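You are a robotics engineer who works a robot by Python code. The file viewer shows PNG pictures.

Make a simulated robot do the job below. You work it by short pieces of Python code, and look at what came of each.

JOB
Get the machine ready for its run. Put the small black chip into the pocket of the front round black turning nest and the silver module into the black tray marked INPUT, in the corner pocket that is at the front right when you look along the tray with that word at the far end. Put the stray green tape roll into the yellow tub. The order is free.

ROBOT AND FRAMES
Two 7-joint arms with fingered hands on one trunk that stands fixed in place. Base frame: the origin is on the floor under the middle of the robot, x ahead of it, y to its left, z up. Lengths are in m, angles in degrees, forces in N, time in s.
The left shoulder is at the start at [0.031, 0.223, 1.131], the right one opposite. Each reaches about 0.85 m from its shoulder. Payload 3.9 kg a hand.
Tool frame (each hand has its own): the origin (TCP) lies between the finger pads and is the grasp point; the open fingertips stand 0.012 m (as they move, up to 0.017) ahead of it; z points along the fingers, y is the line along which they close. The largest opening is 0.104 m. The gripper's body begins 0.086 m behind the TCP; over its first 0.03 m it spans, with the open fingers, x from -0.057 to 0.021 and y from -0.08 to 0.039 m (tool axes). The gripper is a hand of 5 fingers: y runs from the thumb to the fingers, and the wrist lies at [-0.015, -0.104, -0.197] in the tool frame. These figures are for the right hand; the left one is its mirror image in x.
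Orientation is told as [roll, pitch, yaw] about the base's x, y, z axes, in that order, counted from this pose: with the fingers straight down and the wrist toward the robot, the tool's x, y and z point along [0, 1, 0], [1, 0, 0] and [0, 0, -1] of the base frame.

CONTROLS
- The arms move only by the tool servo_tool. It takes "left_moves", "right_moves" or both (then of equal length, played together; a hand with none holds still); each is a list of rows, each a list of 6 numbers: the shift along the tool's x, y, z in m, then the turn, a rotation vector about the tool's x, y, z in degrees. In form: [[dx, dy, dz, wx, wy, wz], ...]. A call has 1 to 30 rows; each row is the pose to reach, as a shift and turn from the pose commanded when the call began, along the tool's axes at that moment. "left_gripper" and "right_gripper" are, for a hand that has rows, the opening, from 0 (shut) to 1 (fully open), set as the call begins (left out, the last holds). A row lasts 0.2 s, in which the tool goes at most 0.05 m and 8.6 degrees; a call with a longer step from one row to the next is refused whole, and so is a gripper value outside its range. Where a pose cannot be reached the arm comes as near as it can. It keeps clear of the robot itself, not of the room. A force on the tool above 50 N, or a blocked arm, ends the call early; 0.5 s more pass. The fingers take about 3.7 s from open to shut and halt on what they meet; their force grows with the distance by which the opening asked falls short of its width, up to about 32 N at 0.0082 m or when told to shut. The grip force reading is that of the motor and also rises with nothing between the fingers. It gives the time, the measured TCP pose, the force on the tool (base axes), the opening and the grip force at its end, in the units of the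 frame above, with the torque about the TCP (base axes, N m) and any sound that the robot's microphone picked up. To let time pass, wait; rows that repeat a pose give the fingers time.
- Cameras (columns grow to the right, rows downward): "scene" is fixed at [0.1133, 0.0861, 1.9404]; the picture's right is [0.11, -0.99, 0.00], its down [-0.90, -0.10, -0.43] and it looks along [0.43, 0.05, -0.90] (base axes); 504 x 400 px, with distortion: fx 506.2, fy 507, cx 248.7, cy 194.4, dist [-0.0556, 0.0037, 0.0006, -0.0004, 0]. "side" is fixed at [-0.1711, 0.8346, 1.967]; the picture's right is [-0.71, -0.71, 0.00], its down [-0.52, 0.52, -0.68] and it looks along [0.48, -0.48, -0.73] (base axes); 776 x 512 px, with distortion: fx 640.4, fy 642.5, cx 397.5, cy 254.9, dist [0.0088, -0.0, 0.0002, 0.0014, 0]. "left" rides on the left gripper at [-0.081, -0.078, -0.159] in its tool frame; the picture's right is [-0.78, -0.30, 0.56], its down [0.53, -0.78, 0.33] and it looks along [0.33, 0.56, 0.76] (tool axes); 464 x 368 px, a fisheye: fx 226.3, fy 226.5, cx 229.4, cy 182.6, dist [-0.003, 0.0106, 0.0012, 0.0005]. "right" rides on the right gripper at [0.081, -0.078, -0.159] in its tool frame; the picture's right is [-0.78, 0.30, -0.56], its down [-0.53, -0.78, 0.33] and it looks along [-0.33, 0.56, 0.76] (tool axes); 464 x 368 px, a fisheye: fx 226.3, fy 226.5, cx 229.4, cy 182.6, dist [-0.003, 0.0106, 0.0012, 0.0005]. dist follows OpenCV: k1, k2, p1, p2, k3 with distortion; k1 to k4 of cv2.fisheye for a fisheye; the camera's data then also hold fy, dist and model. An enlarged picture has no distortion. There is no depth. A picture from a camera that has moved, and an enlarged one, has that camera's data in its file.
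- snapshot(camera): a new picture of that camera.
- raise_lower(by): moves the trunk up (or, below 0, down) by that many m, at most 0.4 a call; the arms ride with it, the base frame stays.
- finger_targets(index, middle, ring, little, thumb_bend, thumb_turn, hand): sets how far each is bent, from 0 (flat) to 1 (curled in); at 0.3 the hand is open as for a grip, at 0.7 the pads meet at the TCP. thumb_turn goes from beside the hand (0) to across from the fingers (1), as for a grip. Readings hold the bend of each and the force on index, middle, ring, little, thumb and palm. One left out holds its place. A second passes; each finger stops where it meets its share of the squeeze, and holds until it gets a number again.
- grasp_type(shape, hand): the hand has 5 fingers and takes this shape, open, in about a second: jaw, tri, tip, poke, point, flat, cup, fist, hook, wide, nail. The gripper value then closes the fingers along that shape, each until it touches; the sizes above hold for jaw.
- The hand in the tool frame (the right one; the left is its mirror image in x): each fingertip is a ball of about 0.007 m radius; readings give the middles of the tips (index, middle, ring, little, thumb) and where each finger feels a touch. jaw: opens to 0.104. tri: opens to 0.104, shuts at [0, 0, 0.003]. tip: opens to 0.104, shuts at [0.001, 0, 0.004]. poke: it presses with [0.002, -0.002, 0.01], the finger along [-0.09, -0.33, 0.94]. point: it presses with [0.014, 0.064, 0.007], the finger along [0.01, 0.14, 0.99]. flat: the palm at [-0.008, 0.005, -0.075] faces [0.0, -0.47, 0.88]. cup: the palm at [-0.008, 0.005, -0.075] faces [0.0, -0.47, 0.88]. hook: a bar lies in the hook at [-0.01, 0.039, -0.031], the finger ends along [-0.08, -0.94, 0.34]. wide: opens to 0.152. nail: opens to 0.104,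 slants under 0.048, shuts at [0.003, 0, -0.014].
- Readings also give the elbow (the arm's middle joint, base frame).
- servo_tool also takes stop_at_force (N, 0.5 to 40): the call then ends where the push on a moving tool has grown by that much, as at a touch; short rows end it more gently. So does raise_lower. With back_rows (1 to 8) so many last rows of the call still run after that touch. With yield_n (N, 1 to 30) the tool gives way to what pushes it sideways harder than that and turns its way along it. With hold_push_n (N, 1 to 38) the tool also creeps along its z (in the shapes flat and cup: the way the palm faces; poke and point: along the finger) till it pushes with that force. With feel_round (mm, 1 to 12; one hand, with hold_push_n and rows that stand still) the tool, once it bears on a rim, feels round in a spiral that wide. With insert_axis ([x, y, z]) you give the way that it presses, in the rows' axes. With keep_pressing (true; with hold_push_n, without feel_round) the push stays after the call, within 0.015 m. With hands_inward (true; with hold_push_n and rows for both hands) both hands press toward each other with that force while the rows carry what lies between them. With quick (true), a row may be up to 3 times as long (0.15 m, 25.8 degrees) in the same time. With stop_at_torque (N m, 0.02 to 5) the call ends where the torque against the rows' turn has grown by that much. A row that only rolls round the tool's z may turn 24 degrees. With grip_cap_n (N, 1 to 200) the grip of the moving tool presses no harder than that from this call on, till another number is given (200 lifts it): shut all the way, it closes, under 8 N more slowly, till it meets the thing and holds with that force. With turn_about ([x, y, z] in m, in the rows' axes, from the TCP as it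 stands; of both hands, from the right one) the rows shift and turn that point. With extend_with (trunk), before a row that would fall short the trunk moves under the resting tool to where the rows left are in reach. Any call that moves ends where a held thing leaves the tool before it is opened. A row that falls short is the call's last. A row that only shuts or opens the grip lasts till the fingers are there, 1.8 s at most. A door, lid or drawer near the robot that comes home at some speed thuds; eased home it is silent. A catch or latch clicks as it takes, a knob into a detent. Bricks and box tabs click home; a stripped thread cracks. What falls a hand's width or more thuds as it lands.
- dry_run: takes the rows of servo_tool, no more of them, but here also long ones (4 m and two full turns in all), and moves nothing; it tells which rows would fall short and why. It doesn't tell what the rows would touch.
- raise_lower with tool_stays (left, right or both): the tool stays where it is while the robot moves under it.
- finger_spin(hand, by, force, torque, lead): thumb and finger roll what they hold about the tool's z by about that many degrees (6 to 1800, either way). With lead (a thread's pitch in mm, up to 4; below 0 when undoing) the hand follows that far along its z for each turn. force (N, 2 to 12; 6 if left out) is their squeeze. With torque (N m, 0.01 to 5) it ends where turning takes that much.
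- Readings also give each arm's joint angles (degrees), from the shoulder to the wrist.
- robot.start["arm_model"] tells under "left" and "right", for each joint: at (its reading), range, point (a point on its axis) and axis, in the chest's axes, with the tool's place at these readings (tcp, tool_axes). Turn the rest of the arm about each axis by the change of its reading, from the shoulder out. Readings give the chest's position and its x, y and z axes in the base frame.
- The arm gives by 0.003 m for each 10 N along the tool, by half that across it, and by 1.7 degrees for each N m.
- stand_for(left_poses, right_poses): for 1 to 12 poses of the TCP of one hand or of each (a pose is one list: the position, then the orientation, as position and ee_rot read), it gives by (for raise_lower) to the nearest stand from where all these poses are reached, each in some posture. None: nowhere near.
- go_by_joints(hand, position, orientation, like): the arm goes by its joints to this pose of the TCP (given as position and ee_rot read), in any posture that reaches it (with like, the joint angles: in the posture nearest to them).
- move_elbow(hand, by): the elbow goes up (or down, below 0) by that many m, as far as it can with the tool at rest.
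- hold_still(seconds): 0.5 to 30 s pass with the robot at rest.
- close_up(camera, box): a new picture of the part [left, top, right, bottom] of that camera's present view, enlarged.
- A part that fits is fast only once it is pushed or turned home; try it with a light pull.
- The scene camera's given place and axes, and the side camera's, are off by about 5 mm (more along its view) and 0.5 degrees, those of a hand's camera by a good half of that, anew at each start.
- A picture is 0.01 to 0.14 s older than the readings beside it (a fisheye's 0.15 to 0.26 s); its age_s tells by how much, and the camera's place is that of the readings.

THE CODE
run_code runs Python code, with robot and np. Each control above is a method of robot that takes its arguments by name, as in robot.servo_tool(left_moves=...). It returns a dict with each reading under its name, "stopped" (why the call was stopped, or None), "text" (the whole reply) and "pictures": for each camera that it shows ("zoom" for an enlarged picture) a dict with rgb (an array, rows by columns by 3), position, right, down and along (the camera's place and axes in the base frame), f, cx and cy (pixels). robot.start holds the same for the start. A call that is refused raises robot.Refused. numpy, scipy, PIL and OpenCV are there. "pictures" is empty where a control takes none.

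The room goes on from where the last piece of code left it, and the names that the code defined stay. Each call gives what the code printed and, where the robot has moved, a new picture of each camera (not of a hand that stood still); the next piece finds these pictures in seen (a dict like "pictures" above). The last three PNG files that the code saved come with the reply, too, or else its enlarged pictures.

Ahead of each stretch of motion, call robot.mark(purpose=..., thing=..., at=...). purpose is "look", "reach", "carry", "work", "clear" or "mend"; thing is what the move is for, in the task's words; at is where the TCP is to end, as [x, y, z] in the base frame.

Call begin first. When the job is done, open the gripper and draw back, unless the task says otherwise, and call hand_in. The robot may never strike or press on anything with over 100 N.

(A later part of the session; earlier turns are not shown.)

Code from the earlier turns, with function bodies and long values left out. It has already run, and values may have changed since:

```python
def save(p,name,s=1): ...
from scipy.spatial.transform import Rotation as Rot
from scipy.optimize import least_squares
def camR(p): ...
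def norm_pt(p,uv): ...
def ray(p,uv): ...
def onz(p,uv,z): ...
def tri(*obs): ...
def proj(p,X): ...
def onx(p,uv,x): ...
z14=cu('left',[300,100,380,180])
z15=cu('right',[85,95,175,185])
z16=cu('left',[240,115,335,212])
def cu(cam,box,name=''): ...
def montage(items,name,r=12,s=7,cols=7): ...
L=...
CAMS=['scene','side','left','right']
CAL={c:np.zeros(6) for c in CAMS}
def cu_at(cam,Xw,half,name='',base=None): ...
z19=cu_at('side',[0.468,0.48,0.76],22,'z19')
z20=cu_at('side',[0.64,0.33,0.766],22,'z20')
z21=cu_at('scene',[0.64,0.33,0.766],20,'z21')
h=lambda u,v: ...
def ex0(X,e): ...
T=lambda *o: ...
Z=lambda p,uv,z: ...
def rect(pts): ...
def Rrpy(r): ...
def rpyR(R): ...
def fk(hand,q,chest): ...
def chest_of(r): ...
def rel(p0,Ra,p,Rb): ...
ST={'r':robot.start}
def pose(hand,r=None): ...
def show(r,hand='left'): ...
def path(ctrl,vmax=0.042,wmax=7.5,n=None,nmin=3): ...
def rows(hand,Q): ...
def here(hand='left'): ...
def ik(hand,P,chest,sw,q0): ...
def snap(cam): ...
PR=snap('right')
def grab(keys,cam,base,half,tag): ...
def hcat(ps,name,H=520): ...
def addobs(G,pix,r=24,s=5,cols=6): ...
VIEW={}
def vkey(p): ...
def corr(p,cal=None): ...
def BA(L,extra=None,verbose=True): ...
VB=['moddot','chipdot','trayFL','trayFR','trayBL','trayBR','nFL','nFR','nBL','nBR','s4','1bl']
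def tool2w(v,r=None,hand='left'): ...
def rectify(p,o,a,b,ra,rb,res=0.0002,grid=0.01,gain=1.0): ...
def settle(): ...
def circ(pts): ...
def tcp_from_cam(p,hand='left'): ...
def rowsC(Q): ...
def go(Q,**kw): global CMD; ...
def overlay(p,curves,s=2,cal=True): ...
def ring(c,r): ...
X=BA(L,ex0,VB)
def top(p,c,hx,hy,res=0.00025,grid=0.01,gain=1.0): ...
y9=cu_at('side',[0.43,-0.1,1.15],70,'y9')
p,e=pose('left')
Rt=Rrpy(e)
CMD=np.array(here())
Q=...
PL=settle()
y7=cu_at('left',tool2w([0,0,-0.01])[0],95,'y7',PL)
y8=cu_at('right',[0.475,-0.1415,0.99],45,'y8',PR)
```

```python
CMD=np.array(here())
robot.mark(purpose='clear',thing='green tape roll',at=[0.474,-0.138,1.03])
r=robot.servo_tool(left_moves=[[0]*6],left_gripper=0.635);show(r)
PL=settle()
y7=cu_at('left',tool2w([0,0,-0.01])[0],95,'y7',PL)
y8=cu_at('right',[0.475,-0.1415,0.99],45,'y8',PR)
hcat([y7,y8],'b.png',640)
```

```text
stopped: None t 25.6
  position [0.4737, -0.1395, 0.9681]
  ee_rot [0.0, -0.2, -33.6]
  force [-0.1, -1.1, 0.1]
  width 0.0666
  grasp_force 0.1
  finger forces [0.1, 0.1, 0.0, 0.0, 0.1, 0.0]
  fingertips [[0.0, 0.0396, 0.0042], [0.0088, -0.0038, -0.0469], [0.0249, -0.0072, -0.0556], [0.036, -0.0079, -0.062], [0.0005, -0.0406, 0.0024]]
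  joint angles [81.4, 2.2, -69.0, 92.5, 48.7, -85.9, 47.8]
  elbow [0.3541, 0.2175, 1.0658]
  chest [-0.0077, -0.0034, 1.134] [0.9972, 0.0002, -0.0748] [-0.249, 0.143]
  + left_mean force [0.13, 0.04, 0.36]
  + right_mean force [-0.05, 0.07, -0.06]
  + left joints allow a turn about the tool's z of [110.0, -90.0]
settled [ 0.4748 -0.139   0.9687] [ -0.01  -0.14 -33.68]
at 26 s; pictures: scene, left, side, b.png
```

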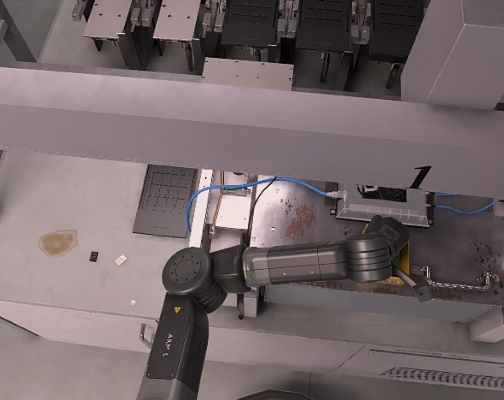

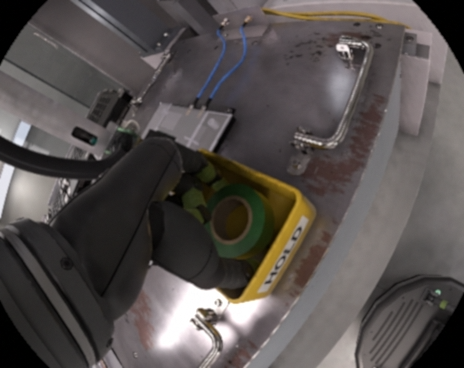

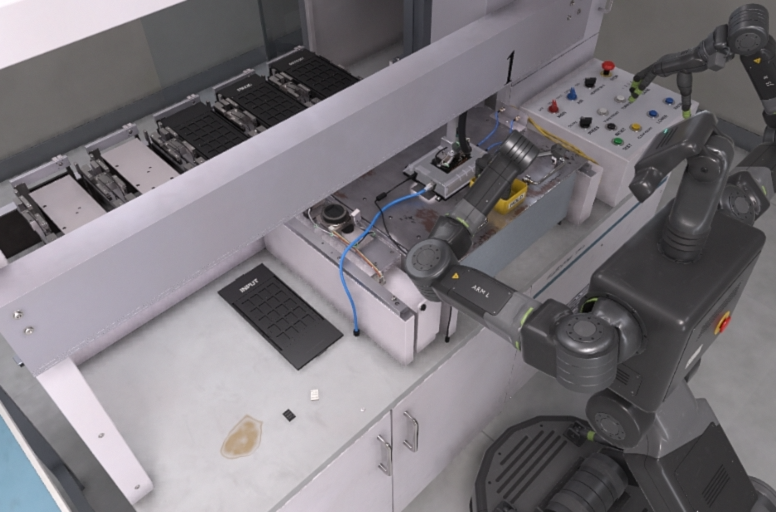

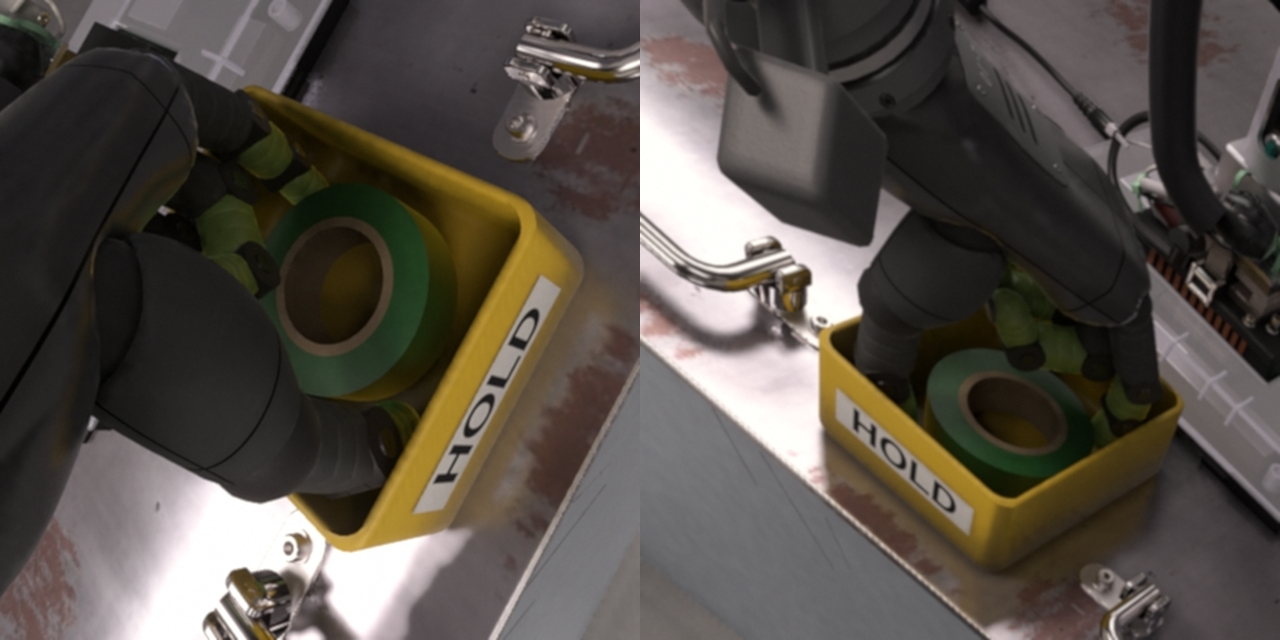

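```python
zc=X['chipdot'][2];zt=X['trayFL'][2]
print('chip');cchip=rect([Z(z19,uv,zc) for uv in[(152,355),(226,297),(312,387),(238,444)]])
print('module');cmod=rect([Z(z19,uv,zc) for uv in[(481,84),(570,75),(576,192),(486,201)]])
print('pocket');rect([Z(z20,uv,zt) for uv in[(340,273),(416,219),(502,296),(425,351)]])
rect([Z(z21,uv,zt) for uv in[(219,180),(298,188),(282,284),(202,276)]])
poses=dict(chip0=[0.47,0.52,0.75,0,0,0],mod=[0.469,0.4505,0.75,0,0,-127.7],modu=[0.469,0.4505,0.80,0,0,-127.7],mod2=[0.469,0.4505,0.75,0,0,52.3],pocket=[0.634,0.332,0.755,0,0,-90],nest0=[0.69,0.182,0.968,0,0,0],nestu=[0.69,0.182,1.01,0,0,0])
for ks in [('chip0','nest0','nestu'),('mod','modu','pocket'),('mod2','pocket'),('mod','modu','pocket','chip0','nest0','nestu'),('mod2','pocket','chip0','nest0','nestu')]:
    print(ks,robot.stand_for(left_poses=[poses[k] for k in ks])['text'])
# hose
PS=snap('side');PC=snap('scene')
ha=cu('side',[310,190,420,345],'ha');hb=cu('scene',[175,160,315,250],'hb')
def blue(p):
    im=p['rgb'].astype(int);return (im[...,2]-im[...,0]>50)&(im[...,2]>90)
from scipy import ndimage as ndi
g=np.mgrid[0.48:0.68:0.002,0.05:0.34:0.002,0.75:1.06:0.002].reshape(3,-1).T
ok=np.ones(len(g),bool);cnt=np.zeros(len(g))
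for p in(ha,hb,z14,z15,z16):
    m=ndi.binary_dilation(blue(p),iterations=1);uv=np.round(proj(corr(p),g)).astype(int)
    ins=(uv[:,0]>=0)&(uv[:,1]>=0)&(uv[:,0]<m.shape[1])&(uv[:,1]<m.shape[0])
    v=np.zeros(len(g),bool);v[ins]=m[uv[ins,1],uv[ins,0]];cnt+=v
H=g[cnt>=3]
for y in np.arange(0.06,0.32,0.02):
    s=H[(H[:,1]>=y)&(H[:,1]<y+0.02)]
    if len(s): print(round(y,2),s.min(0),s.max(0))
```

```text
chip
 c [0.4697 0.5198 0.7587] a 0.0168 -91.0 b 0.0253 179.6
module
 c [0.4689 0.4506 0.7587] a 0.0166 -128.2 b 0.025 142.6
pocket
 c [0.6336 0.3323 0.7623] a 0.02 -90.5 b 0.0278 179.4
 c [0.6337 0.3315 0.7623] a 0.0209 -90.0 b 0.0275 -179.0
('chip0', 'nest0', 'nestu') by: -0.1
('mod', 'modu', 'pocket') by: -0.2
('mod2', 'pocket') by: -0.2
('mod', 'modu', 'pocket', 'chip0', 'nest0', 'nestu') by: -0.2
('mod2', 'pocket', 'chip0', 'nest0', 'nestu') by: -0.2
0.06 [0.636 0.07  0.914] [0.658 0.078 0.944]
0.08 [0.616 0.08  0.878] [0.672 0.098 0.978]
0.1 [0.59  0.1   0.852] [0.68  0.118 1.01 ]
0.12 [0.57  0.12  0.846] [0.68  0.138 1.034]
0.14 [0.564 0.14  0.84 ] [0.68  0.158 1.04 ]
0.16 [0.57  0.162 0.836] [0.68 0.18 1.01]
0.18 [0.542 0.182 0.838] [0.678 0.198 1.042]
0.2 [0.526 0.2   0.87 ] [0.662 0.218 1.06 ]
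0.22 [0.52  0.22  0.838] [0.658 0.24  1.06 ]
0.24 [0.516 0.242 0.768] [0.68 0.26 1.06]
0.26 [0.516 0.26  0.76 ] [0.68  0.278 1.008]
0.28 [0.516 0.28  0.772] [0.578 0.284 0.942]
at 26 s; pictures: scene, side, 160_zoom.png, 161_zoom.png
```

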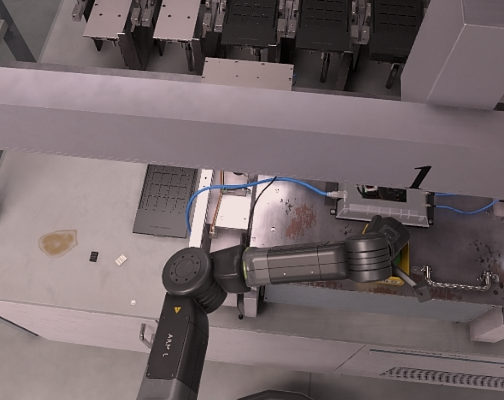

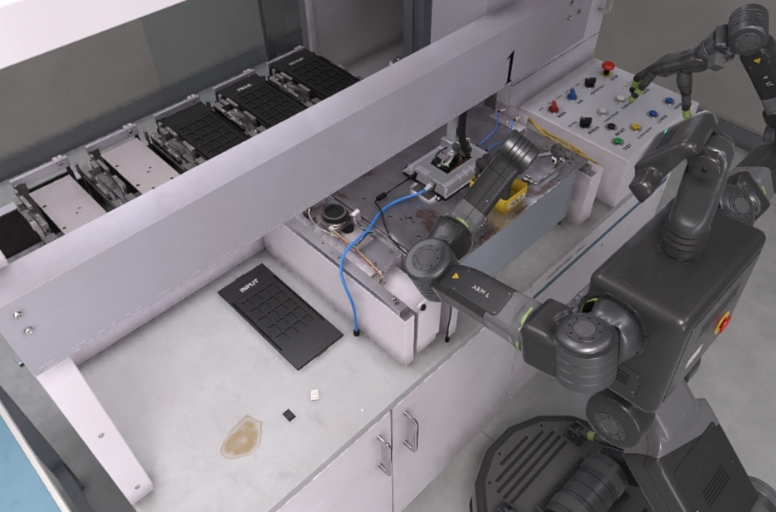

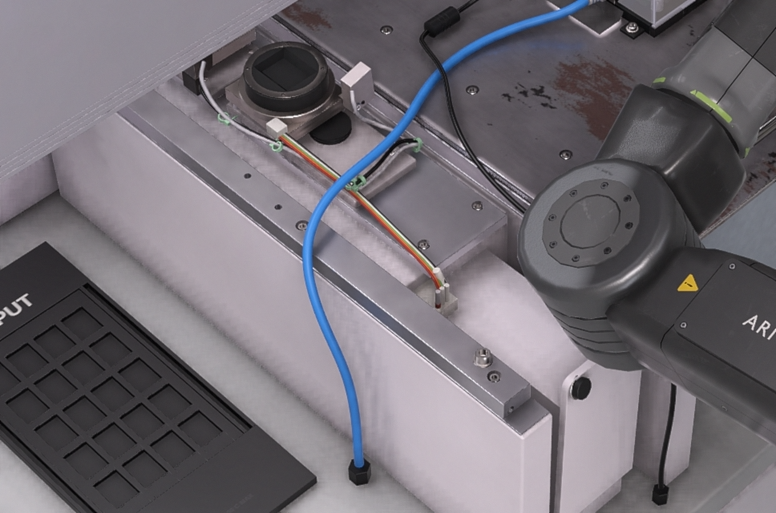

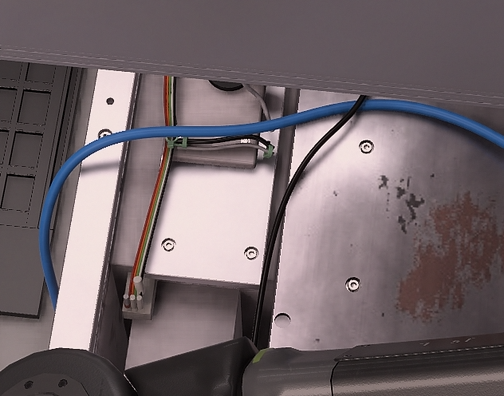

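```python
def inm(p):
    m=ndi.binary_dilation(blue(p),iterations=1);uv=np.round(proj(corr(p),g)).astype(int)
    ins=(uv[:,0]>=0)&(uv[:,1]>=0)&(uv[:,0]<m.shape[1])&(uv[:,1]<m.shape[0])
    v=np.zeros(len(g),bool);v[ins]=m[uv[ins,1],uv[ins,0]];return v
H=g[inm(ha)&inm(hb)&(inm(z14)|inm(z16))]
for y in np.arange(0.06,0.32,0.02):
    s=H[(H[:,1]>=y)&(H[:,1]<y+0.02)]
    if len(s): print(round(y,2),s.min(0),s.max(0))
print('wall foot',Z(ha,(60,195),0.7555),Z(ha,(480,505),0.7555),'hose foot',Z(ha,(360,477),0.7555))
print('wall top',Z(ha,(522,440),0.925),Z(ha,(505,405),0.937))
print('panel', [Z(PS,uv,0.95) for uv in[(630,168),(700,105),(595,58)]])
CMD=np.array([0.4745,-0.1386,0.9683,0,-0.1,-33.8])
up=[CMD+[0,0,d,0,0,0] for d in(0.006,0.018,0.034,0.05)]
Q=np.r_[up,path([up[-1],[0.468,-0.125,1.05,0,0,-34],[0.42,0.1,1.045,0,0,-34],[0.42,0.35,1.04,0,0,-20],[0.46,0.51,1.035,0,0,0]],vmax=0.045)[1:]]
print(len(Q),np.linalg.norm(np.diff(Q[:,:3],axis=0),axis=1).max());print(Q[:8])
print(robot.dry_run(left_moves=rowsC(Q))['text'])
```

```text
0.06 [0.636 0.07  0.914] [0.658 0.078 0.944]
0.08 [0.616 0.08  0.878] [0.672 0.098 0.978]
0.1 [0.59  0.1   0.852] [0.68  0.118 1.01 ]
0.12 [0.57  0.12  0.846] [0.68  0.138 1.034]
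0.14 [0.564 0.14  0.87 ] [0.662 0.158 1.04 ]
0.16 [0.574 0.162 0.9  ] [0.638 0.18  1.01 ]
0.18 [0.576 0.182 0.908] [0.63  0.198 0.996]
0.2 [0.568 0.2   0.902] [0.63  0.218 1.004]
0.22 [0.524 0.22  0.898] [0.63 0.24 1.06]
0.24 [0.518 0.242 0.914] [0.61 0.26 1.06]
0.26 [0.522 0.26  0.834] [0.59  0.278 0.974]
0.28 [0.526 0.28  0.826] [0.56  0.284 0.93 ]
wall foot [0.8959 0.2602 0.7555] [0.4486 0.2339 0.7555] hose foot [0.5252 0.2769 0.7555]
wall top [0.3783 0.2655 0.925 ] [0.3983 0.2603 0.937 ]
panel [array([ 0.3087, -0.4623,  0.95  ]), array([ 0.3187, -0.8422,  0.95  ]), array([ 0.6666, -0.8514,  0.95  ])]
20 0.04458805900307204
[[  0.4745  -0.1386   0.9743   0.      -0.1    -33.8   ]
 [  0.4745  -0.1386   0.9863   0.      -0.1    -33.8   ]
 [  0.4745  -0.1386   1.0023   0.      -0.1    -33.8   ]
 [  0.4745  -0.1386   1.0183   0.      -0.1    -33.8   ]
 [  0.465   -0.1032   1.0383   0.      -0.0351 -33.8404]
 [  0.4564  -0.0614   1.044    0.      -0.0142 -33.5894]
 [  0.4486  -0.0176   1.0461   0.      -0.005  -33.105 ]
 [  0.4418   0.0265   1.0463   0.      -0.0012 -32.3988]]
every row is in reach
left fingertips at the last pose, as now bent (base frame): [[0.499, 0.51, 1.028], [0.455, 0.519, 1.079], [0.451, 0.535, 1.088], [0.45, 0.546, 1.094], [0.418, 0.51, 1.029]]
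at 26 s; pictures: scene, side
```

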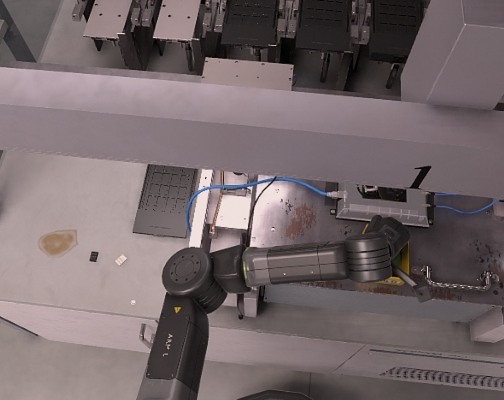

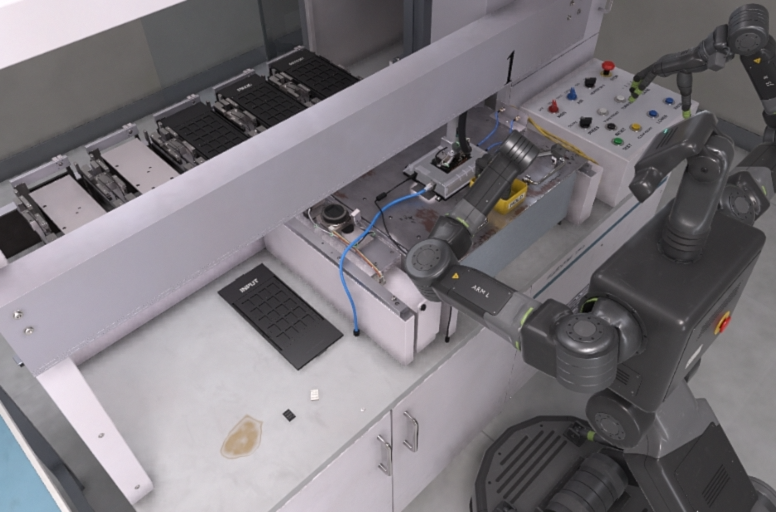

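```python
rr=ST['r'];qr=np.array(rr['right_joint angles']);cp,cR=chest_of(rr)
Pr=np.r_[rr['right_position'],rr['right_ee_rot']]
for dx,dp in[(0,0),(0.04,5),(0.07,10),(0.09,15)]:
    ch=(cp+[dx,0,-0.2],Rot.from_euler('y',dp,degrees=True).as_matrix()@cR)
    for sw in(-60,-45,-30,-15):
        q,e,pts=ik('right',Pr+[0,0,-0.2,0,0,0],ch,sw,qr);print(dx,dp,sw,np.round(q),round(e,1),pts[3])
pa=cu('side',[560,50,720,230],'pa');pb=cu('right',[140,130,320,330],'pb')
```

```text
0 0 -60 [ 170.   93. -104.  120.  -73.  109. -156.] 0.5 [ 0.0376 -0.5566  0.9306]
0 0 -45 [ 127.   93.  -63.  120.  -72.  107. -157.] 0.0 [ 0.0275 -0.5566  0.937 ]
0 0 -30 [  71.  104.  -16.  120.  -66.   94. -162.] 0.0 [-0.0282 -0.5479  0.9757]
0 0 -15 [  62.  116.  -15.  120.  -59.   82. -168.] 0.0 [-0.0745 -0.5255  1.0208]
0.04 5 -60 [ 170.   95.  -92.  123.  -68.  115. -154.] 0.1 [ 0.0691 -0.5565  0.9165]
0.04 5 -45 [ 101.  101.  -30.  122.  -65.  105. -159.] 0.0 [ 0.0169 -0.5518  0.9412]
0.04 5 -30 [  83.  113.  -21.  122.  -59.   93. -165.] 0.0 [-0.0385 -0.5333  0.9786]
0.04 5 -15 [  74.  124.  -20.  122.  -53.   82. -172.] 0.1 [-0.079  -0.5055  1.0179]
0.07 10 -60 [ 138.   98.  -52.  124.  -63.  115. -154.] 0.0 [ 0.0688 -0.555   0.9161]
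0.07 10 -45 [ 102.  108.  -26.  124.  -59.  103. -161.] 0.0 [ 0.0063 -0.5421  0.9439]
0.07 10 -30 [  90.  120.  -22.  123.  -54.   91. -169.] 0.0 [-0.0472 -0.5158  0.9802]
0.07 10 -15 [  86.  125.  -22.  124.  -51.   87. -172.] 0.7 [-0.0645 -0.5024  0.9968]
0.09 15 -60 [ 126.  102.  -36.  124.  -59.  113. -156.] 0.0 [ 0.0603 -0.5512  0.9178]
0.09 15 -45 [ 106.  113.  -24.  124.  -55.  102. -164.] 0.0 [-0.0011 -0.5325  0.9451]
0.09 15 -30 [  96.  125.  -23.  124.  -50.   91. -172.] 0.0 [-0.052  -0.5015  0.9803]
0.09 15 -15 [  95.  125.  -22.  124.  -50.   91. -172.] 1.1 [-0.0534 -0.5     0.983 ]
at 26 s; pictures: 165_zoom.png, 166_zoom.png
```

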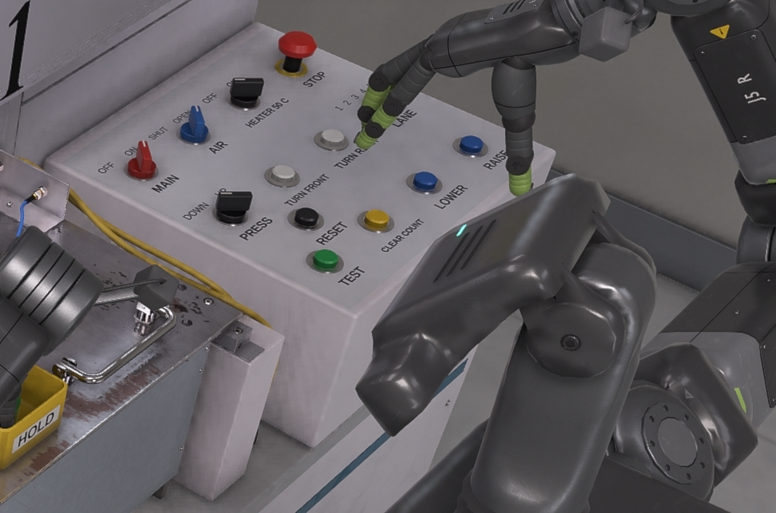

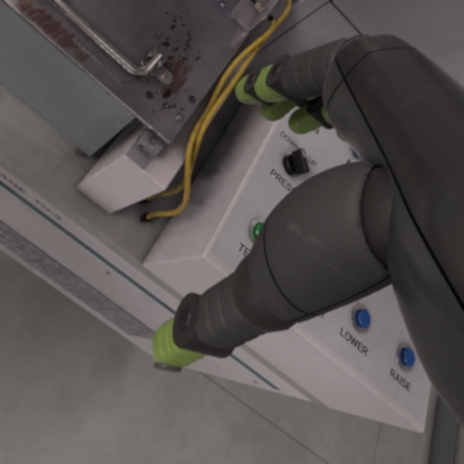

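```python
print('panel corner',T((pa,(357,318)),(pb,(204,256))),'test',T((pa,(326,257)),(pb,(260,230))),'post',T((pa,(238,335)),(pb,(151,143))))
up=[CMD+[0,0,d,0,0,0] for d in(0.006,0.018,0.034,0.05)]
Q=np.r_[up,path([up[-1],[0.472,-0.135,1.05,0,0,-34],[0.42,0.1,1.045,0,0,-34],[0.42,0.35,1.04,0,0,-20],[0.462,0.515,1.035,0,0,0]],vmax=0.045)]
robot.mark(purpose='clear',thing='green tape roll',at=[0.462,0.515,1.035])
r=go(Q)
PL=settle()
y2b=cu_at('scene',[0.473,-0.145,0.98],40,'y2b')
```

```text
panel corner (array([ 0.341 , -0.525 ,  0.9175]), [0.0011, 0.0011]) test (array([ 0.4008, -0.564 ,  0.9326]), [0.0004, 0.0004]) post (array([ 0.3926, -0.4045,  0.9363]), [0.0002, 0.0002])
stopped: None t 31.1
  position [0.4606, 0.5133, 1.0319]
  ee_rot [0.0, 0.1, 0.1]
  force [1.1, -0.2, 0.7]
  width 0.067
  grasp_force 0.1
  finger forces [0.0, 0.0, 0.0, 0.0, 0.0, 0.0]
  fingertips [[0.0, 0.0396, 0.0042], [0.0088, -0.0038, -0.0469], [0.0249, -0.0072, -0.0556], [0.036, -0.0079, -0.062], [0.0005, -0.0406, 0.0024]]
  joint angles [61.5, 85.2, -37.2, 94.6, 83.9, -73.8, 8.0]
  elbow [0.0762, 0.5511, 1.124]
  chest [-0.0091, 0.0003, 1.1352] [0.9973, 0.0, -0.0729] [-0.249, 0.143]
  + left joints allow a turn about the tool's z of [80.0, -80.0]
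settled [0.4593 0.5127 1.0315] [-0.06  0.12 -0.08]
at 31 s; pictures: scene, left, side, 169_zoom.png
```

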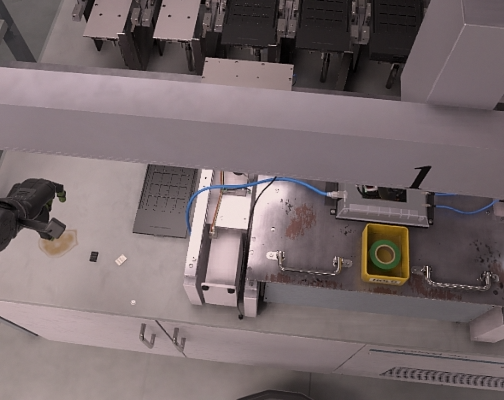

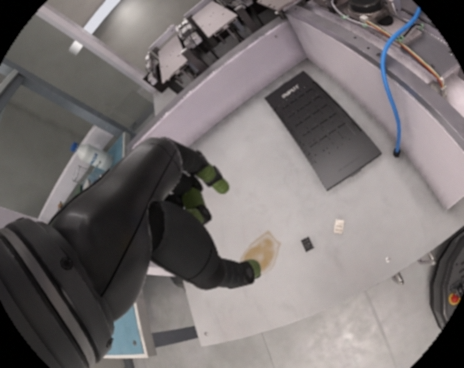

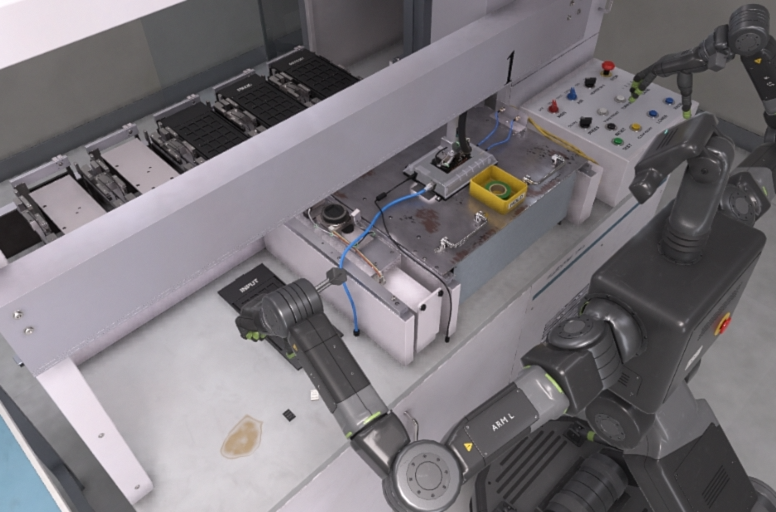

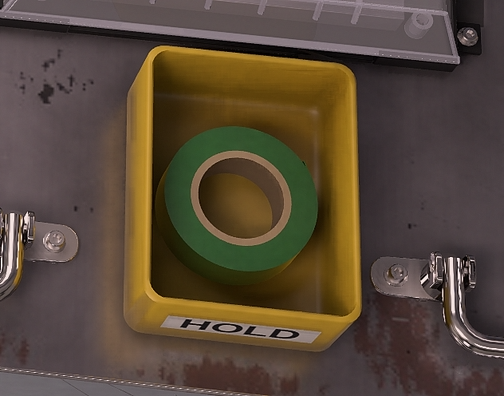

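```python
robot.mark(purpose='reach',thing='small black chip',at=[0.4697,0.5198,0.755])
r=robot.grasp_type(shape='nail',hand='left');ST['r']=r
PL=settle();PLD=PL
G4=grab(['moddot','chipdot','trayFL','trayFR','trayBL','trayBR','h1','h2','s1','s2'],'left',PL,35,'D')
yd=cu_at('left',[0.6336,0.332,0.762],30,'yd',PL)
montage(G4,'a.png',r=24,s=5,cols=6)
r=robot.raise_lower(by=-0.2);show(r);show(r,'right')
PL=settle()
```

```text
settled [0.4594 0.5127 1.0315] [-0.06  0.1  -0.09]
stopped: None t 36.7
  position [0.4615, 0.5138, 0.8338]
  ee_rot [-0.6, 0.0, 0.1]
  force [0.4, 0.1, -0.4]
  width 0.0913
  grasp_force 0.1
  finger forces [0.0, 0.0, 0.0, 0.0, 0.1, 0.1]
  fingertips [[-0.0005, 0.0583, 0.0018], [0.0088, -0.0038, -0.0469], [0.0249, -0.0072, -0.0556], [0.036, -0.0079, -0.062], [-0.0005, -0.0591, 0.0013]]
  joint angles [67.2, 112.3, -33.6, 106.5, 106.7, -59.7, 4.3]
  elbow [0.0554, 0.5297, 0.9868]
  chest [0.0858, 0.0008, 0.91] [0.9164, -0.0001, -0.4003] [-0.049, 0.343]
stopped: None t 36.7
  position [0.2705, -0.4013, 0.9797]
  ee_rot [0.3, 0.1, 9.8]
  force [0.4, -0.9, -0.2]
  width 0.1038
  grasp_force 0.0
  finger forces [0.0, 0.0, 0.1, 0.0, 0.0, 0.1]
  fingertips [[0.0052, 0.0587, 0.0034], [-0.0113, 0.0587, 0.004], [-0.0279, 0.0588, 0.0002], [-0.0433, 0.0568, -0.0185], [0.0003, -0.0584, 0.0018]]
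  joint angles [109.5, 103.5, -14.9, 118.8, -57.2, 112.4, -157.9]
  elbow [0.054, -0.5427, 0.9199]
  chest [0.0858, 0.0008, 0.91] [0.9164, -0.0001, -0.4003] [-0.049, 0.343]
settled [0.4625 0.515  0.8324] [-0.33 -0.01 -0.08]
at 37 s; pictures: scene, right, left, side, a.png
```

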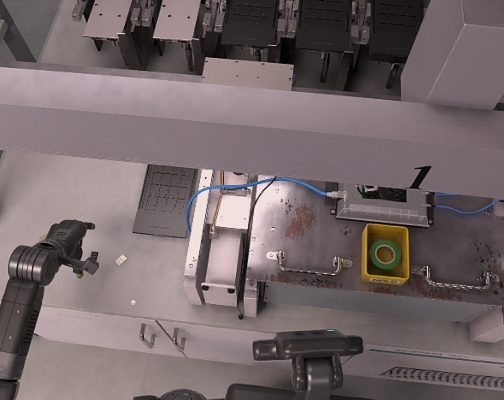

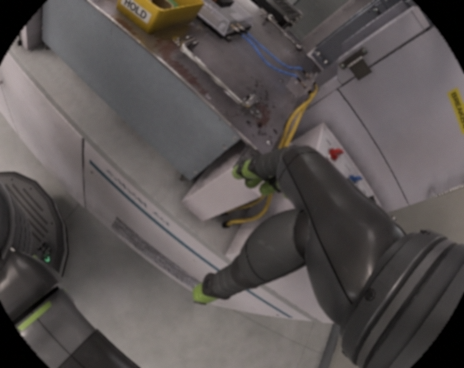

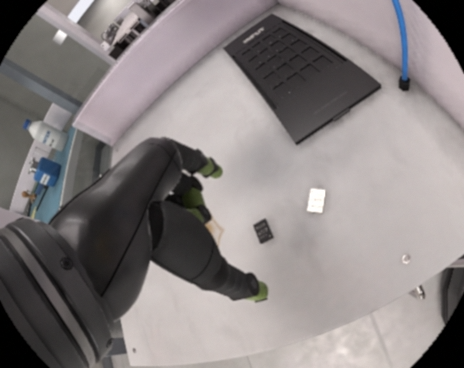

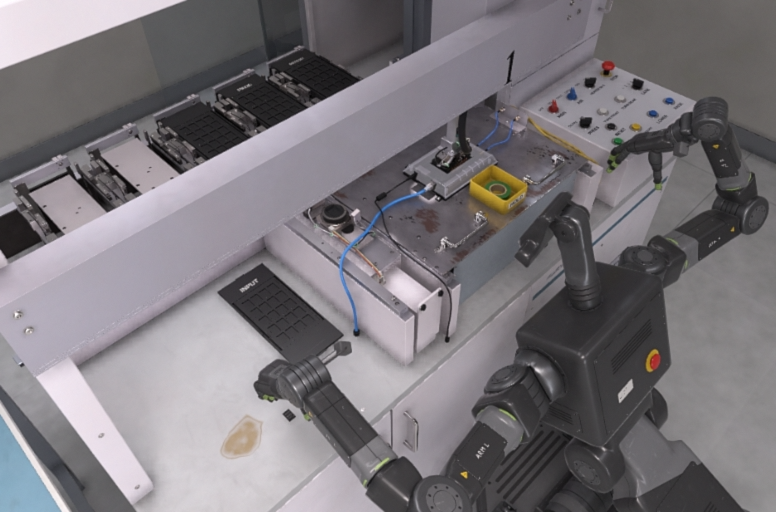

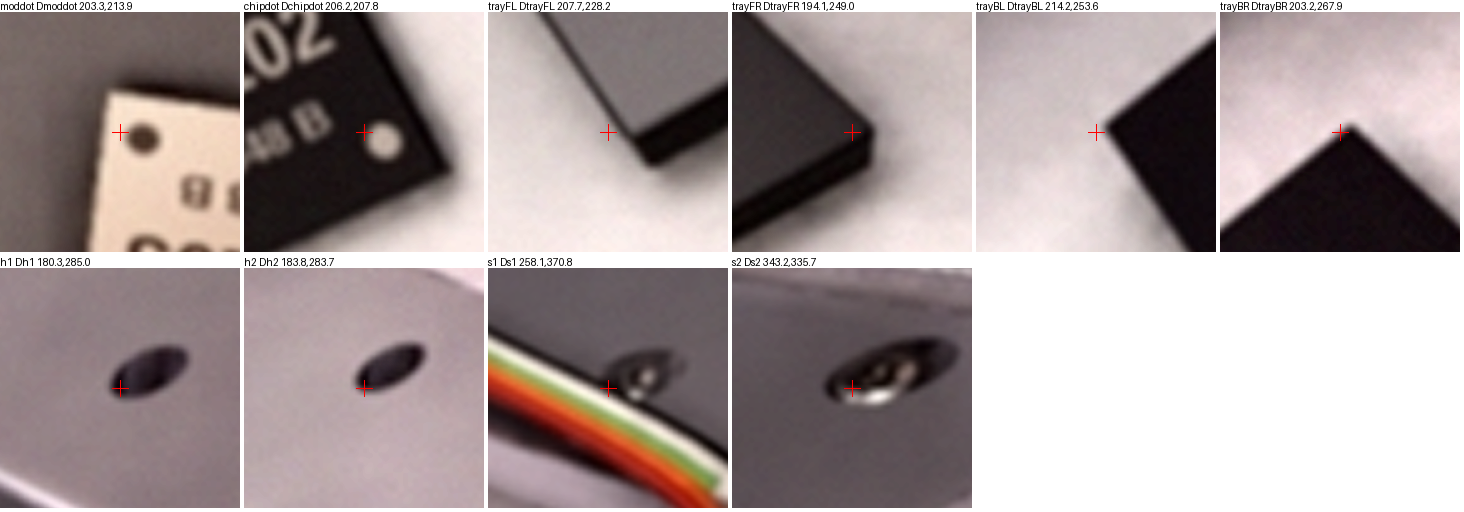

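```python
addobs(G4,[(143,139),(384,141),(636,139),(872,130),(1104,127),(1351,123),(149,372),(390,367),(645,375),(892,369)])
G5=grab(['moddot','chipdot','trayFL','trayFR','trayBL','trayBR'],'left',PL,35,'E')
ye=cu_at('left',cchip,28,'ye',PL);yf=cu_at('left',cmod,28,'yf',PL)
montage(G5,'a.png',r=24,s=5,cols=6);hcat([ye,yf],'b.png',696)
```

```text
at 39 s; pictures: a.png, b.png
```

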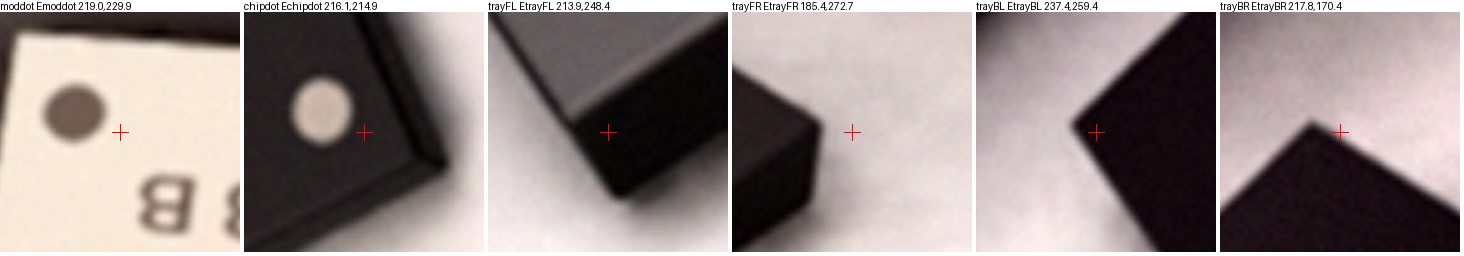

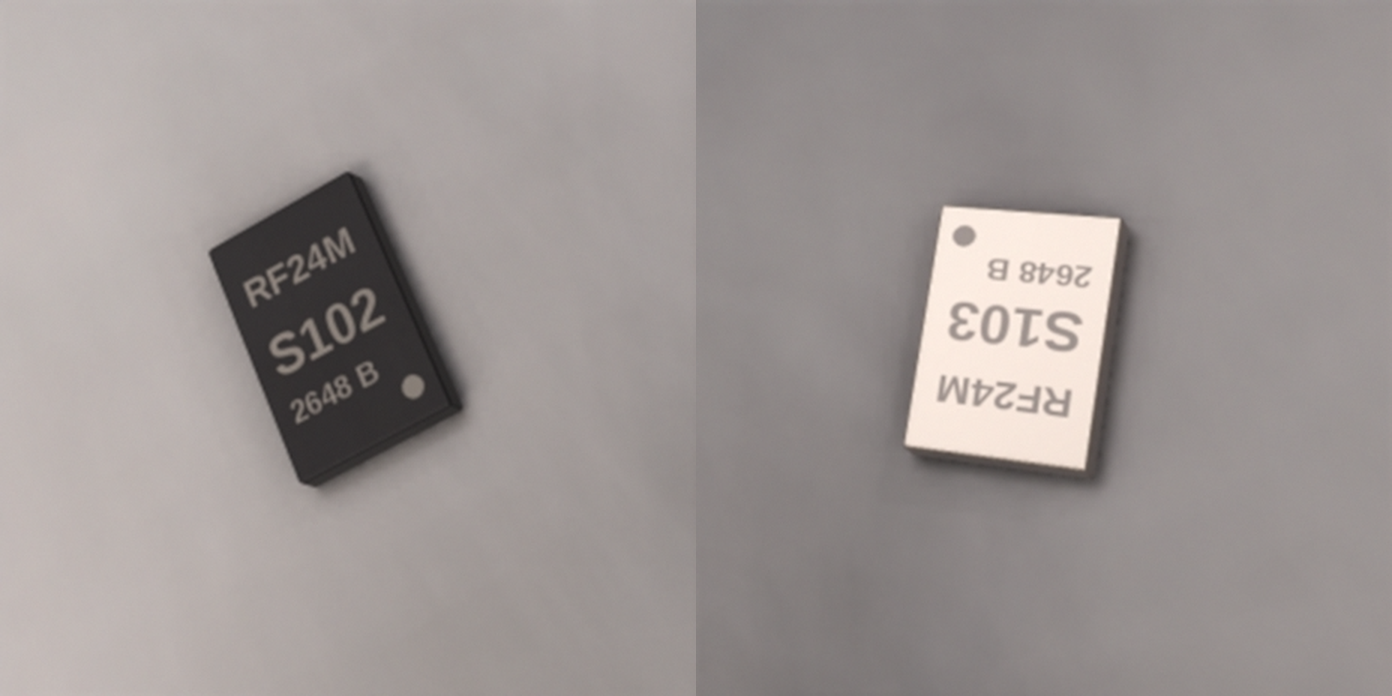

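```python
addobs(G5,[(74,113),(322,111),(571,124),(822,124),(1070,124),(1311,122)])
import inspect
PV=np.array([.0009]*3+[np.radians(.1)]*3)
def BA(L,extra=None,verbose=True):
    keys=[k for k in L if len(L[k])>1]
    X0=[tri(*[(corr(p),uv) for p,uv in L[k]])[0] for k in keys]
    views=sorted({vkey(p) for k in keys for p,_ in L[k] if p['cam'] in('left','right')});nv=len(views)
    obs=[]
    for i,k in enumerate(keys):
        for p,uv in L[k]:
            n=norm_pt(p,uv); n2=norm_pt(p,(uv[0]+.7,uv[1]+.7)); n3=norm_pt(p,(uv[0]+.7,uv[1]-.7))
            dist=np.linalg.norm(X0[i]-p['position'])
            sig=np.hypot(0.5*max(np.linalg.norm(n-n2),np.linalg.norm(n-n3)),(0.0003 if k[0] in 'sb' else 0.0001)/dist)
            a=np.cross(n,[0,1,0]);a/=np.linalg.norm(a);b=np.cross(n,a)
            obs.append((i,CAMS.index(p['cam']),np.array(p['position']),camR(p),a,b,sig,k,p['name'],views.index(vkey(p)) if vkey(p) in views else nv))
    I,C,O,RR,A,B,S=[np.array([o[j] for o in obs]) for j in range(7)];V=np.array([o[9] for o in obs])
    pr=np.array([[.004,.004,.007]+[np.radians(.4)]*3]*2+[[.0022,.0022,.004]+[np.radians(.22)]*3]*2)
    m=24+6*nv
    def res(x):
        e=x[:24].reshape(4,6);v=np.r_[x[24:m].reshape(nv,6),np.zeros((1,6))];X=x[m:].reshape(-1,3)
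        E=e[C]+v[V]
        c=np.einsum('nji,nj->ni',RR,X[I]-O)-E[:,:3]
        c=Rot.from_rotvec(E[:,3:]).inv().apply(c);c/=np.linalg.norm(c,axis=1)[:,None]
        r=[np.c_[(c*A).sum(1)/S,(c*B).sum(1)/S].ravel(),(e/pr).ravel(),(v[:-1]/PV).ravel()]
        if extra: r.append(np.array(extra(dict(zip(keys,X)),dict(zip(CAMS,e)))).ravel())
        return np.concatenate(r)
    x0=np.r_[np.concatenate([CAL[c] for c in CAMS]),np.zeros(6*nv),np.ravel(X0)]
    s=least_squares(res,x0,x_scale=0.001,loss='soft_l1',f_scale=2)
    sd=np.sqrt(np.diag(np.linalg.inv(s.jac.T@s.jac)))
    for j,c in enumerate(CAMS):
        CAL[c]=s.x[6*j:6*j+6]; print(c,np.round(CAL[c][:3]*1000,1),np.round(np.degrees(CAL[c][3:]),2),'sd',np.round(sd[6*j:6*j+3]*1000,1),np.round(np.degrees(sd[6*j+3:6*j+6]),2))
    for j,v in enumerate(views):
        VIEW[v]=s.x[24+6*j:30+6*j]; print('  view',v[0],np.array(v[1:]),np.round(VIEW[v][:3]*1000,2),np.round(np.degrees(VIEW[v][3:]),2))
    r=s.fun[:2*len(obs)].reshape(-1,2); print('rms',np.sqrt((r**2).mean()))
    for o,q in zip(obs,r):
        if np.linalg.norm(q)>2.5: print(' outlier',o[7],o[8],q)
    X=dict(zip(keys,s.x[m:].reshape(-1,3)))
    if verbose:
        for i,k in enumerate(keys):
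            if verbose is True or k in verbose: print(k,X[k],np.round(sd[m+3*i:m+3+3*i]*1000,1))
    return X
X=BA(L,ex0,VB)
k15=lambda u,v,o=0:((u-o)/1.5-0.5,v/1.5-0.5)
zc=(X['chipdot'][2]+X['moddot'][2])/2
cchip=rect([Z(ye,k15(*uv),zc) for uv in[(208,252),(348,171),(445,403),(299,479)]])
cmod=rect([Z(yf,k15(*uv,696),zc) for uv in[(943,206),(1120,218),(1085,469),(904,445)]])
print(proj(corr(ye),Z(ye,k15(445,403),zc)-[0,0,0.003])*1.5)
CMD=np.array(here())
tg=np.r_[cchip[:2]+[0,0.002],zc+0.005,0,0,-0.6]
Q=path([CMD,tg+[0,0,0.03,0,0,0],tg],n=12)
robot.mark(purpose='reach',thing='small black chip',at=[float(v) for v in cchip])
r=go(Q,left_gripper=0.335)
PL=settle()
y7=cu_at('left',tool2w([0,0,-0.005])[0],48,'y7',PL)
y8=cu_at('scene',cchip,22,'y8');y9=cu_at('side',cchip+[0,0,0.01],25,'y9')
hcat([y7],'b.png',928);hcat([y8,y9],'a.png',513)
```

```text
scene [0.6 0.5 0.5] [ 0.43 -0.39  0.19] sd [2.6 1.9 3. ] [0.1  0.13 0.12]
side [ 1.5 -1.6 -5.4] [ 0.13 -0.13 -0.02] sd [2.4 2.4 2.6] [0.09 0.11 0.09]
left [-0.5  0.5  4.7] [-0.23 -0.18  0.11] sd [1.4 1.1 2. ] [0.09 0.08 0.11]
right [ 0.1 -1.3  1.3] [-0.12 -0.06 -0.09] sd [1.5 1.5 2.2] [0.12 0.11 0.11]
  view left [0.2655 0.2878 1.4272] [-0.23  0.34 -0.46] [ 0.06 -0.03  0.02]
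  view left [0.2888 0.5806 0.9291] [-0.24  0.11 -0.57] [ 0.02 -0.01  0.02]
  view left [0.2919 0.5008 0.9292] [-0.67 -1.28 -0.01] [-0.02 -0.01 -0.  ]
  view left [0.2935 0.49   1.0135] [0.7  0.52 0.13] [-0.03 -0.02 -0.04]
  view left [0.3814 0.432  1.1907] [-0.78 -0.13  0.95] [-0.02 -0.09 -0.03]
  view left [0.3815 0.432  1.1907] [-0.75 -0.37  1.18] [ 0.   -0.02  0.02]
  view left [0.3853 0.4355 0.9911] [ 1.1   0.44 -0.28] [-0.03  0.05 -0.01]
  view left [0.3854 0.4355 0.9911] [ 0.95  0.25 -0.49] [-0.02  0.09  0.04]
  view right [ 0.1786 -0.3346  1.3382] [-0.29 -0.02 -0.36] [ 0.03 -0.05 -0.02]
  view right [0.2901 0.1206 1.3529] [ 0.32 -0.18  0.43] [-0.06  0.04  0.01]
rms 0.5022254082357596
 outlier trayFL z16 [ 1.4858 -2.2147]
moddot [0.4802 0.4494 0.7592] [1.2 1.2 2.3]
chipdot [0.4609 0.5138 0.7594] [1.2 1.2 2.3]
trayFL [0.5432 0.437  0.7632] [1.3 1.2 2.3]
trayFR [0.5431 0.3016 0.7631] [1.4 1.3 2.3]
trayBL [0.8581 0.4367 0.7633] [1.7 1.5 2.4]
trayBR [0.8581 0.3012 0.7632] [1.8 1.5 2.4]
s4 [0.5135 0.0873 0.9515] [1.5 1.3 2.2]
1bl [ 0.4696 -0.0997  1.2741] [1.7 1.6 2.2]
nFL [0.6709 0.2003 0.9772] [1.4 1.3 2.2]
nFR [0.6716 0.1641 0.9773] [1.5 1.3 2.2]
nBL [0.708  0.2004 0.9772] [1.5 1.3 2.2]
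nBR [0.7081 0.1645 0.9772] [1.5 1.3 2.2]
 c [0.4705 0.5196 0.7593] a 0.0166 -90.1 b 0.0244 179.5
 c [0.4694 0.4505 0.7593] a 0.0166 -127.5 b 0.0246 142.4
[[457.1561 406.7493]]
stopped: None t 42.3
  position [0.4693, 0.5204, 0.7643]
  ee_rot [0.1, 0.3, -0.2]
  force [0.0, 0.3, 0.1]
  width 0.0348
  grasp_force 0.0
  finger forces [0.1, 0.0, 0.0, 0.0, 0.1, 0.0]
  fingertips [[-0.0019, 0.024, -0.0137], [0.0088, -0.0038, -0.0469], [0.0249, -0.0069, -0.0544], [0.0369, -0.0082, -0.0614], [-0.0018, -0.0249, -0.0148]]
  joint angles [66.2, 110.9, -44.4, 108.2, 102.4, -48.7, 3.7]
  elbow [0.0645, 0.5335, 0.982]
  chest [0.0869, 0.0012, 0.9098] [0.9161, -0.0001, -0.401] [-0.049, 0.343]
  + left joints allow a turn about the tool's z of [90.0, -200.0]
settled [0.4701 0.5212 0.7631] [ 0.1   0.27 -0.58]
at 42 s; pictures: scene, left, side, b.png, a.png
```

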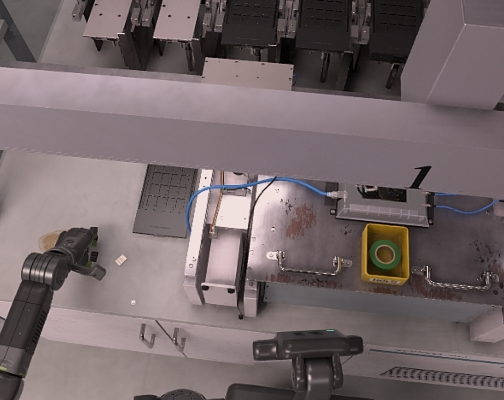

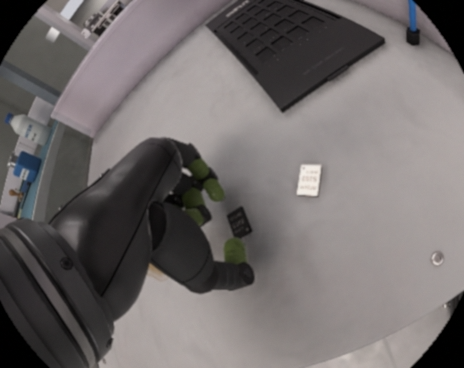

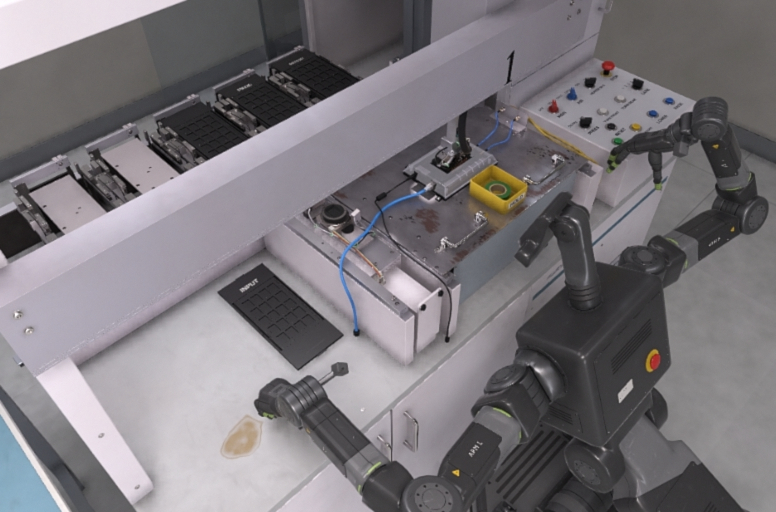

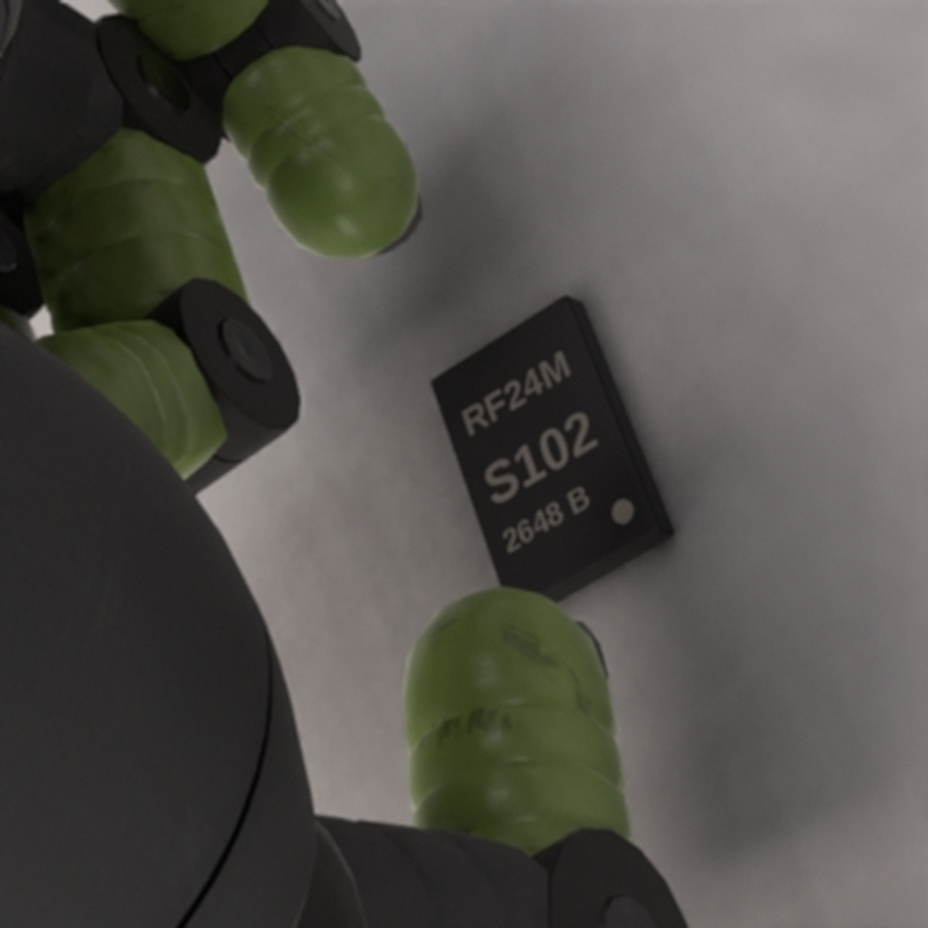

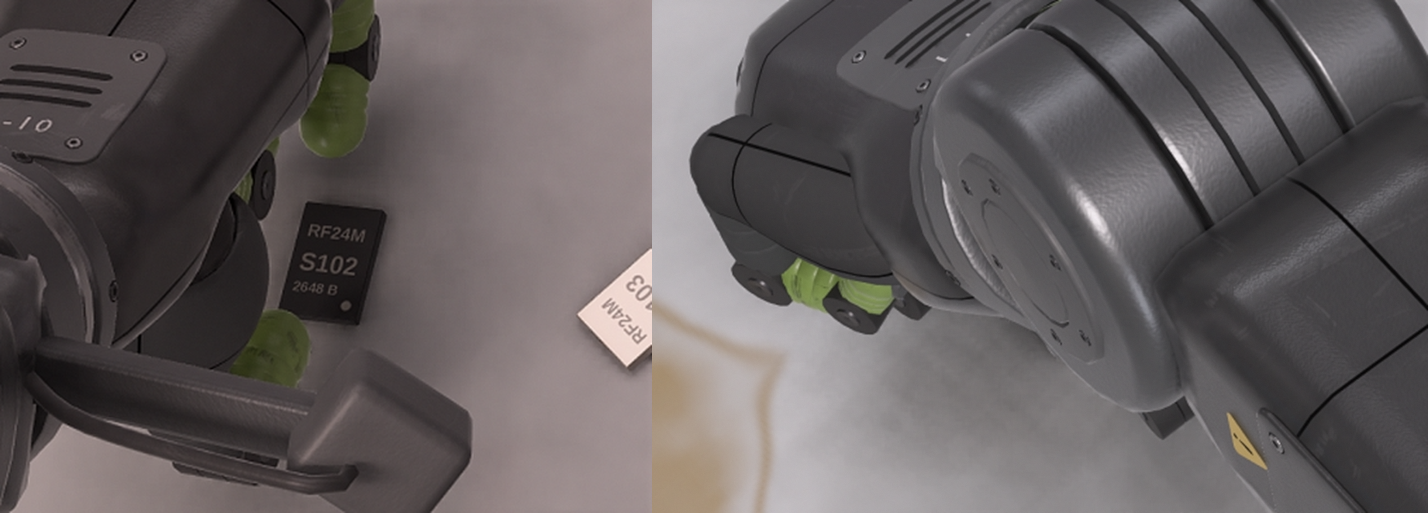

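```python
def localize(obs,prior=(0.0012,0.15)):
    # obs: (picture, uv, world point); one shared small correction for the present hand view
    ps={vkey(p) for p,_,_ in obs}
    def f(v):
        for k in ps: VIEW[k]=v
        return np.r_[np.concatenate([(proj(corr(p),W)[0]-uv)/0.7 for p,uv,W in obs]),v[:3]/prior[0],v[3:]/np.radians(prior[1])]
    s=least_squares(f,np.zeros(6),x_scale=1e-3,diff_step=None);f(s.x)
    print('view corr',np.round(s.x[:3]*1000,2),np.round(np.degrees(s.x[3:]),2),'res',np.round(s.fun[:-6],1));return s.x
CH=[Z(ye,k15(*uv),zc) for uv in[(208,252),(348,171),(445,403),(299,479)]]
localize([(y7,h(431,382),CH[0]),(y7,h(566,295),CH[1]),(y7,h(623,511),X['chipdot'])])
sc=lambda u,v:(u/1.2955-0.5,v/1.2955-0.5)
ti=T((y7,h(342,182)),(y8,sc(332,125)));tt=T((y7,h(506,688)),(y8,sc(279,342)));print(ti,tt,(ti[0]+tt[0])/2-cchip)
ft=np.array(r['left_fingertips']);W=tool2w(ft[[0,4]]);print(W,W.mean(0)-cchip)
def nov(p):
    q=dict(p);v=VIEW.pop(vkey(p),None);q=corr(p)
    if v is not None: VIEW[vkey(p)]=v
    return q
print(proj(nov(y7),W)*2+1)
```

```text
view corr [-0.57 -0.02 -1.1 ] [ 0.02 -0.02  0.04] res [-0.2 -0.2  0.2 -0.8 -0.1  0.9]
(array([0.4935, 0.5189, 0.7803]), [0.0002, 0.0002]) (array([0.4437, 0.517 , 0.7843]), [0.0006, 0.0006]) [-0.0019 -0.0016  0.023 ]
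[[0.4941 0.519  0.7767]
 [0.4452 0.5196 0.778 ]] [-0.0009 -0.0003  0.018 ]
[[354.0728 189.6045]
 [509.2671 687.5768]]
at 42 s; pictures: none, as the robot has not moved
```

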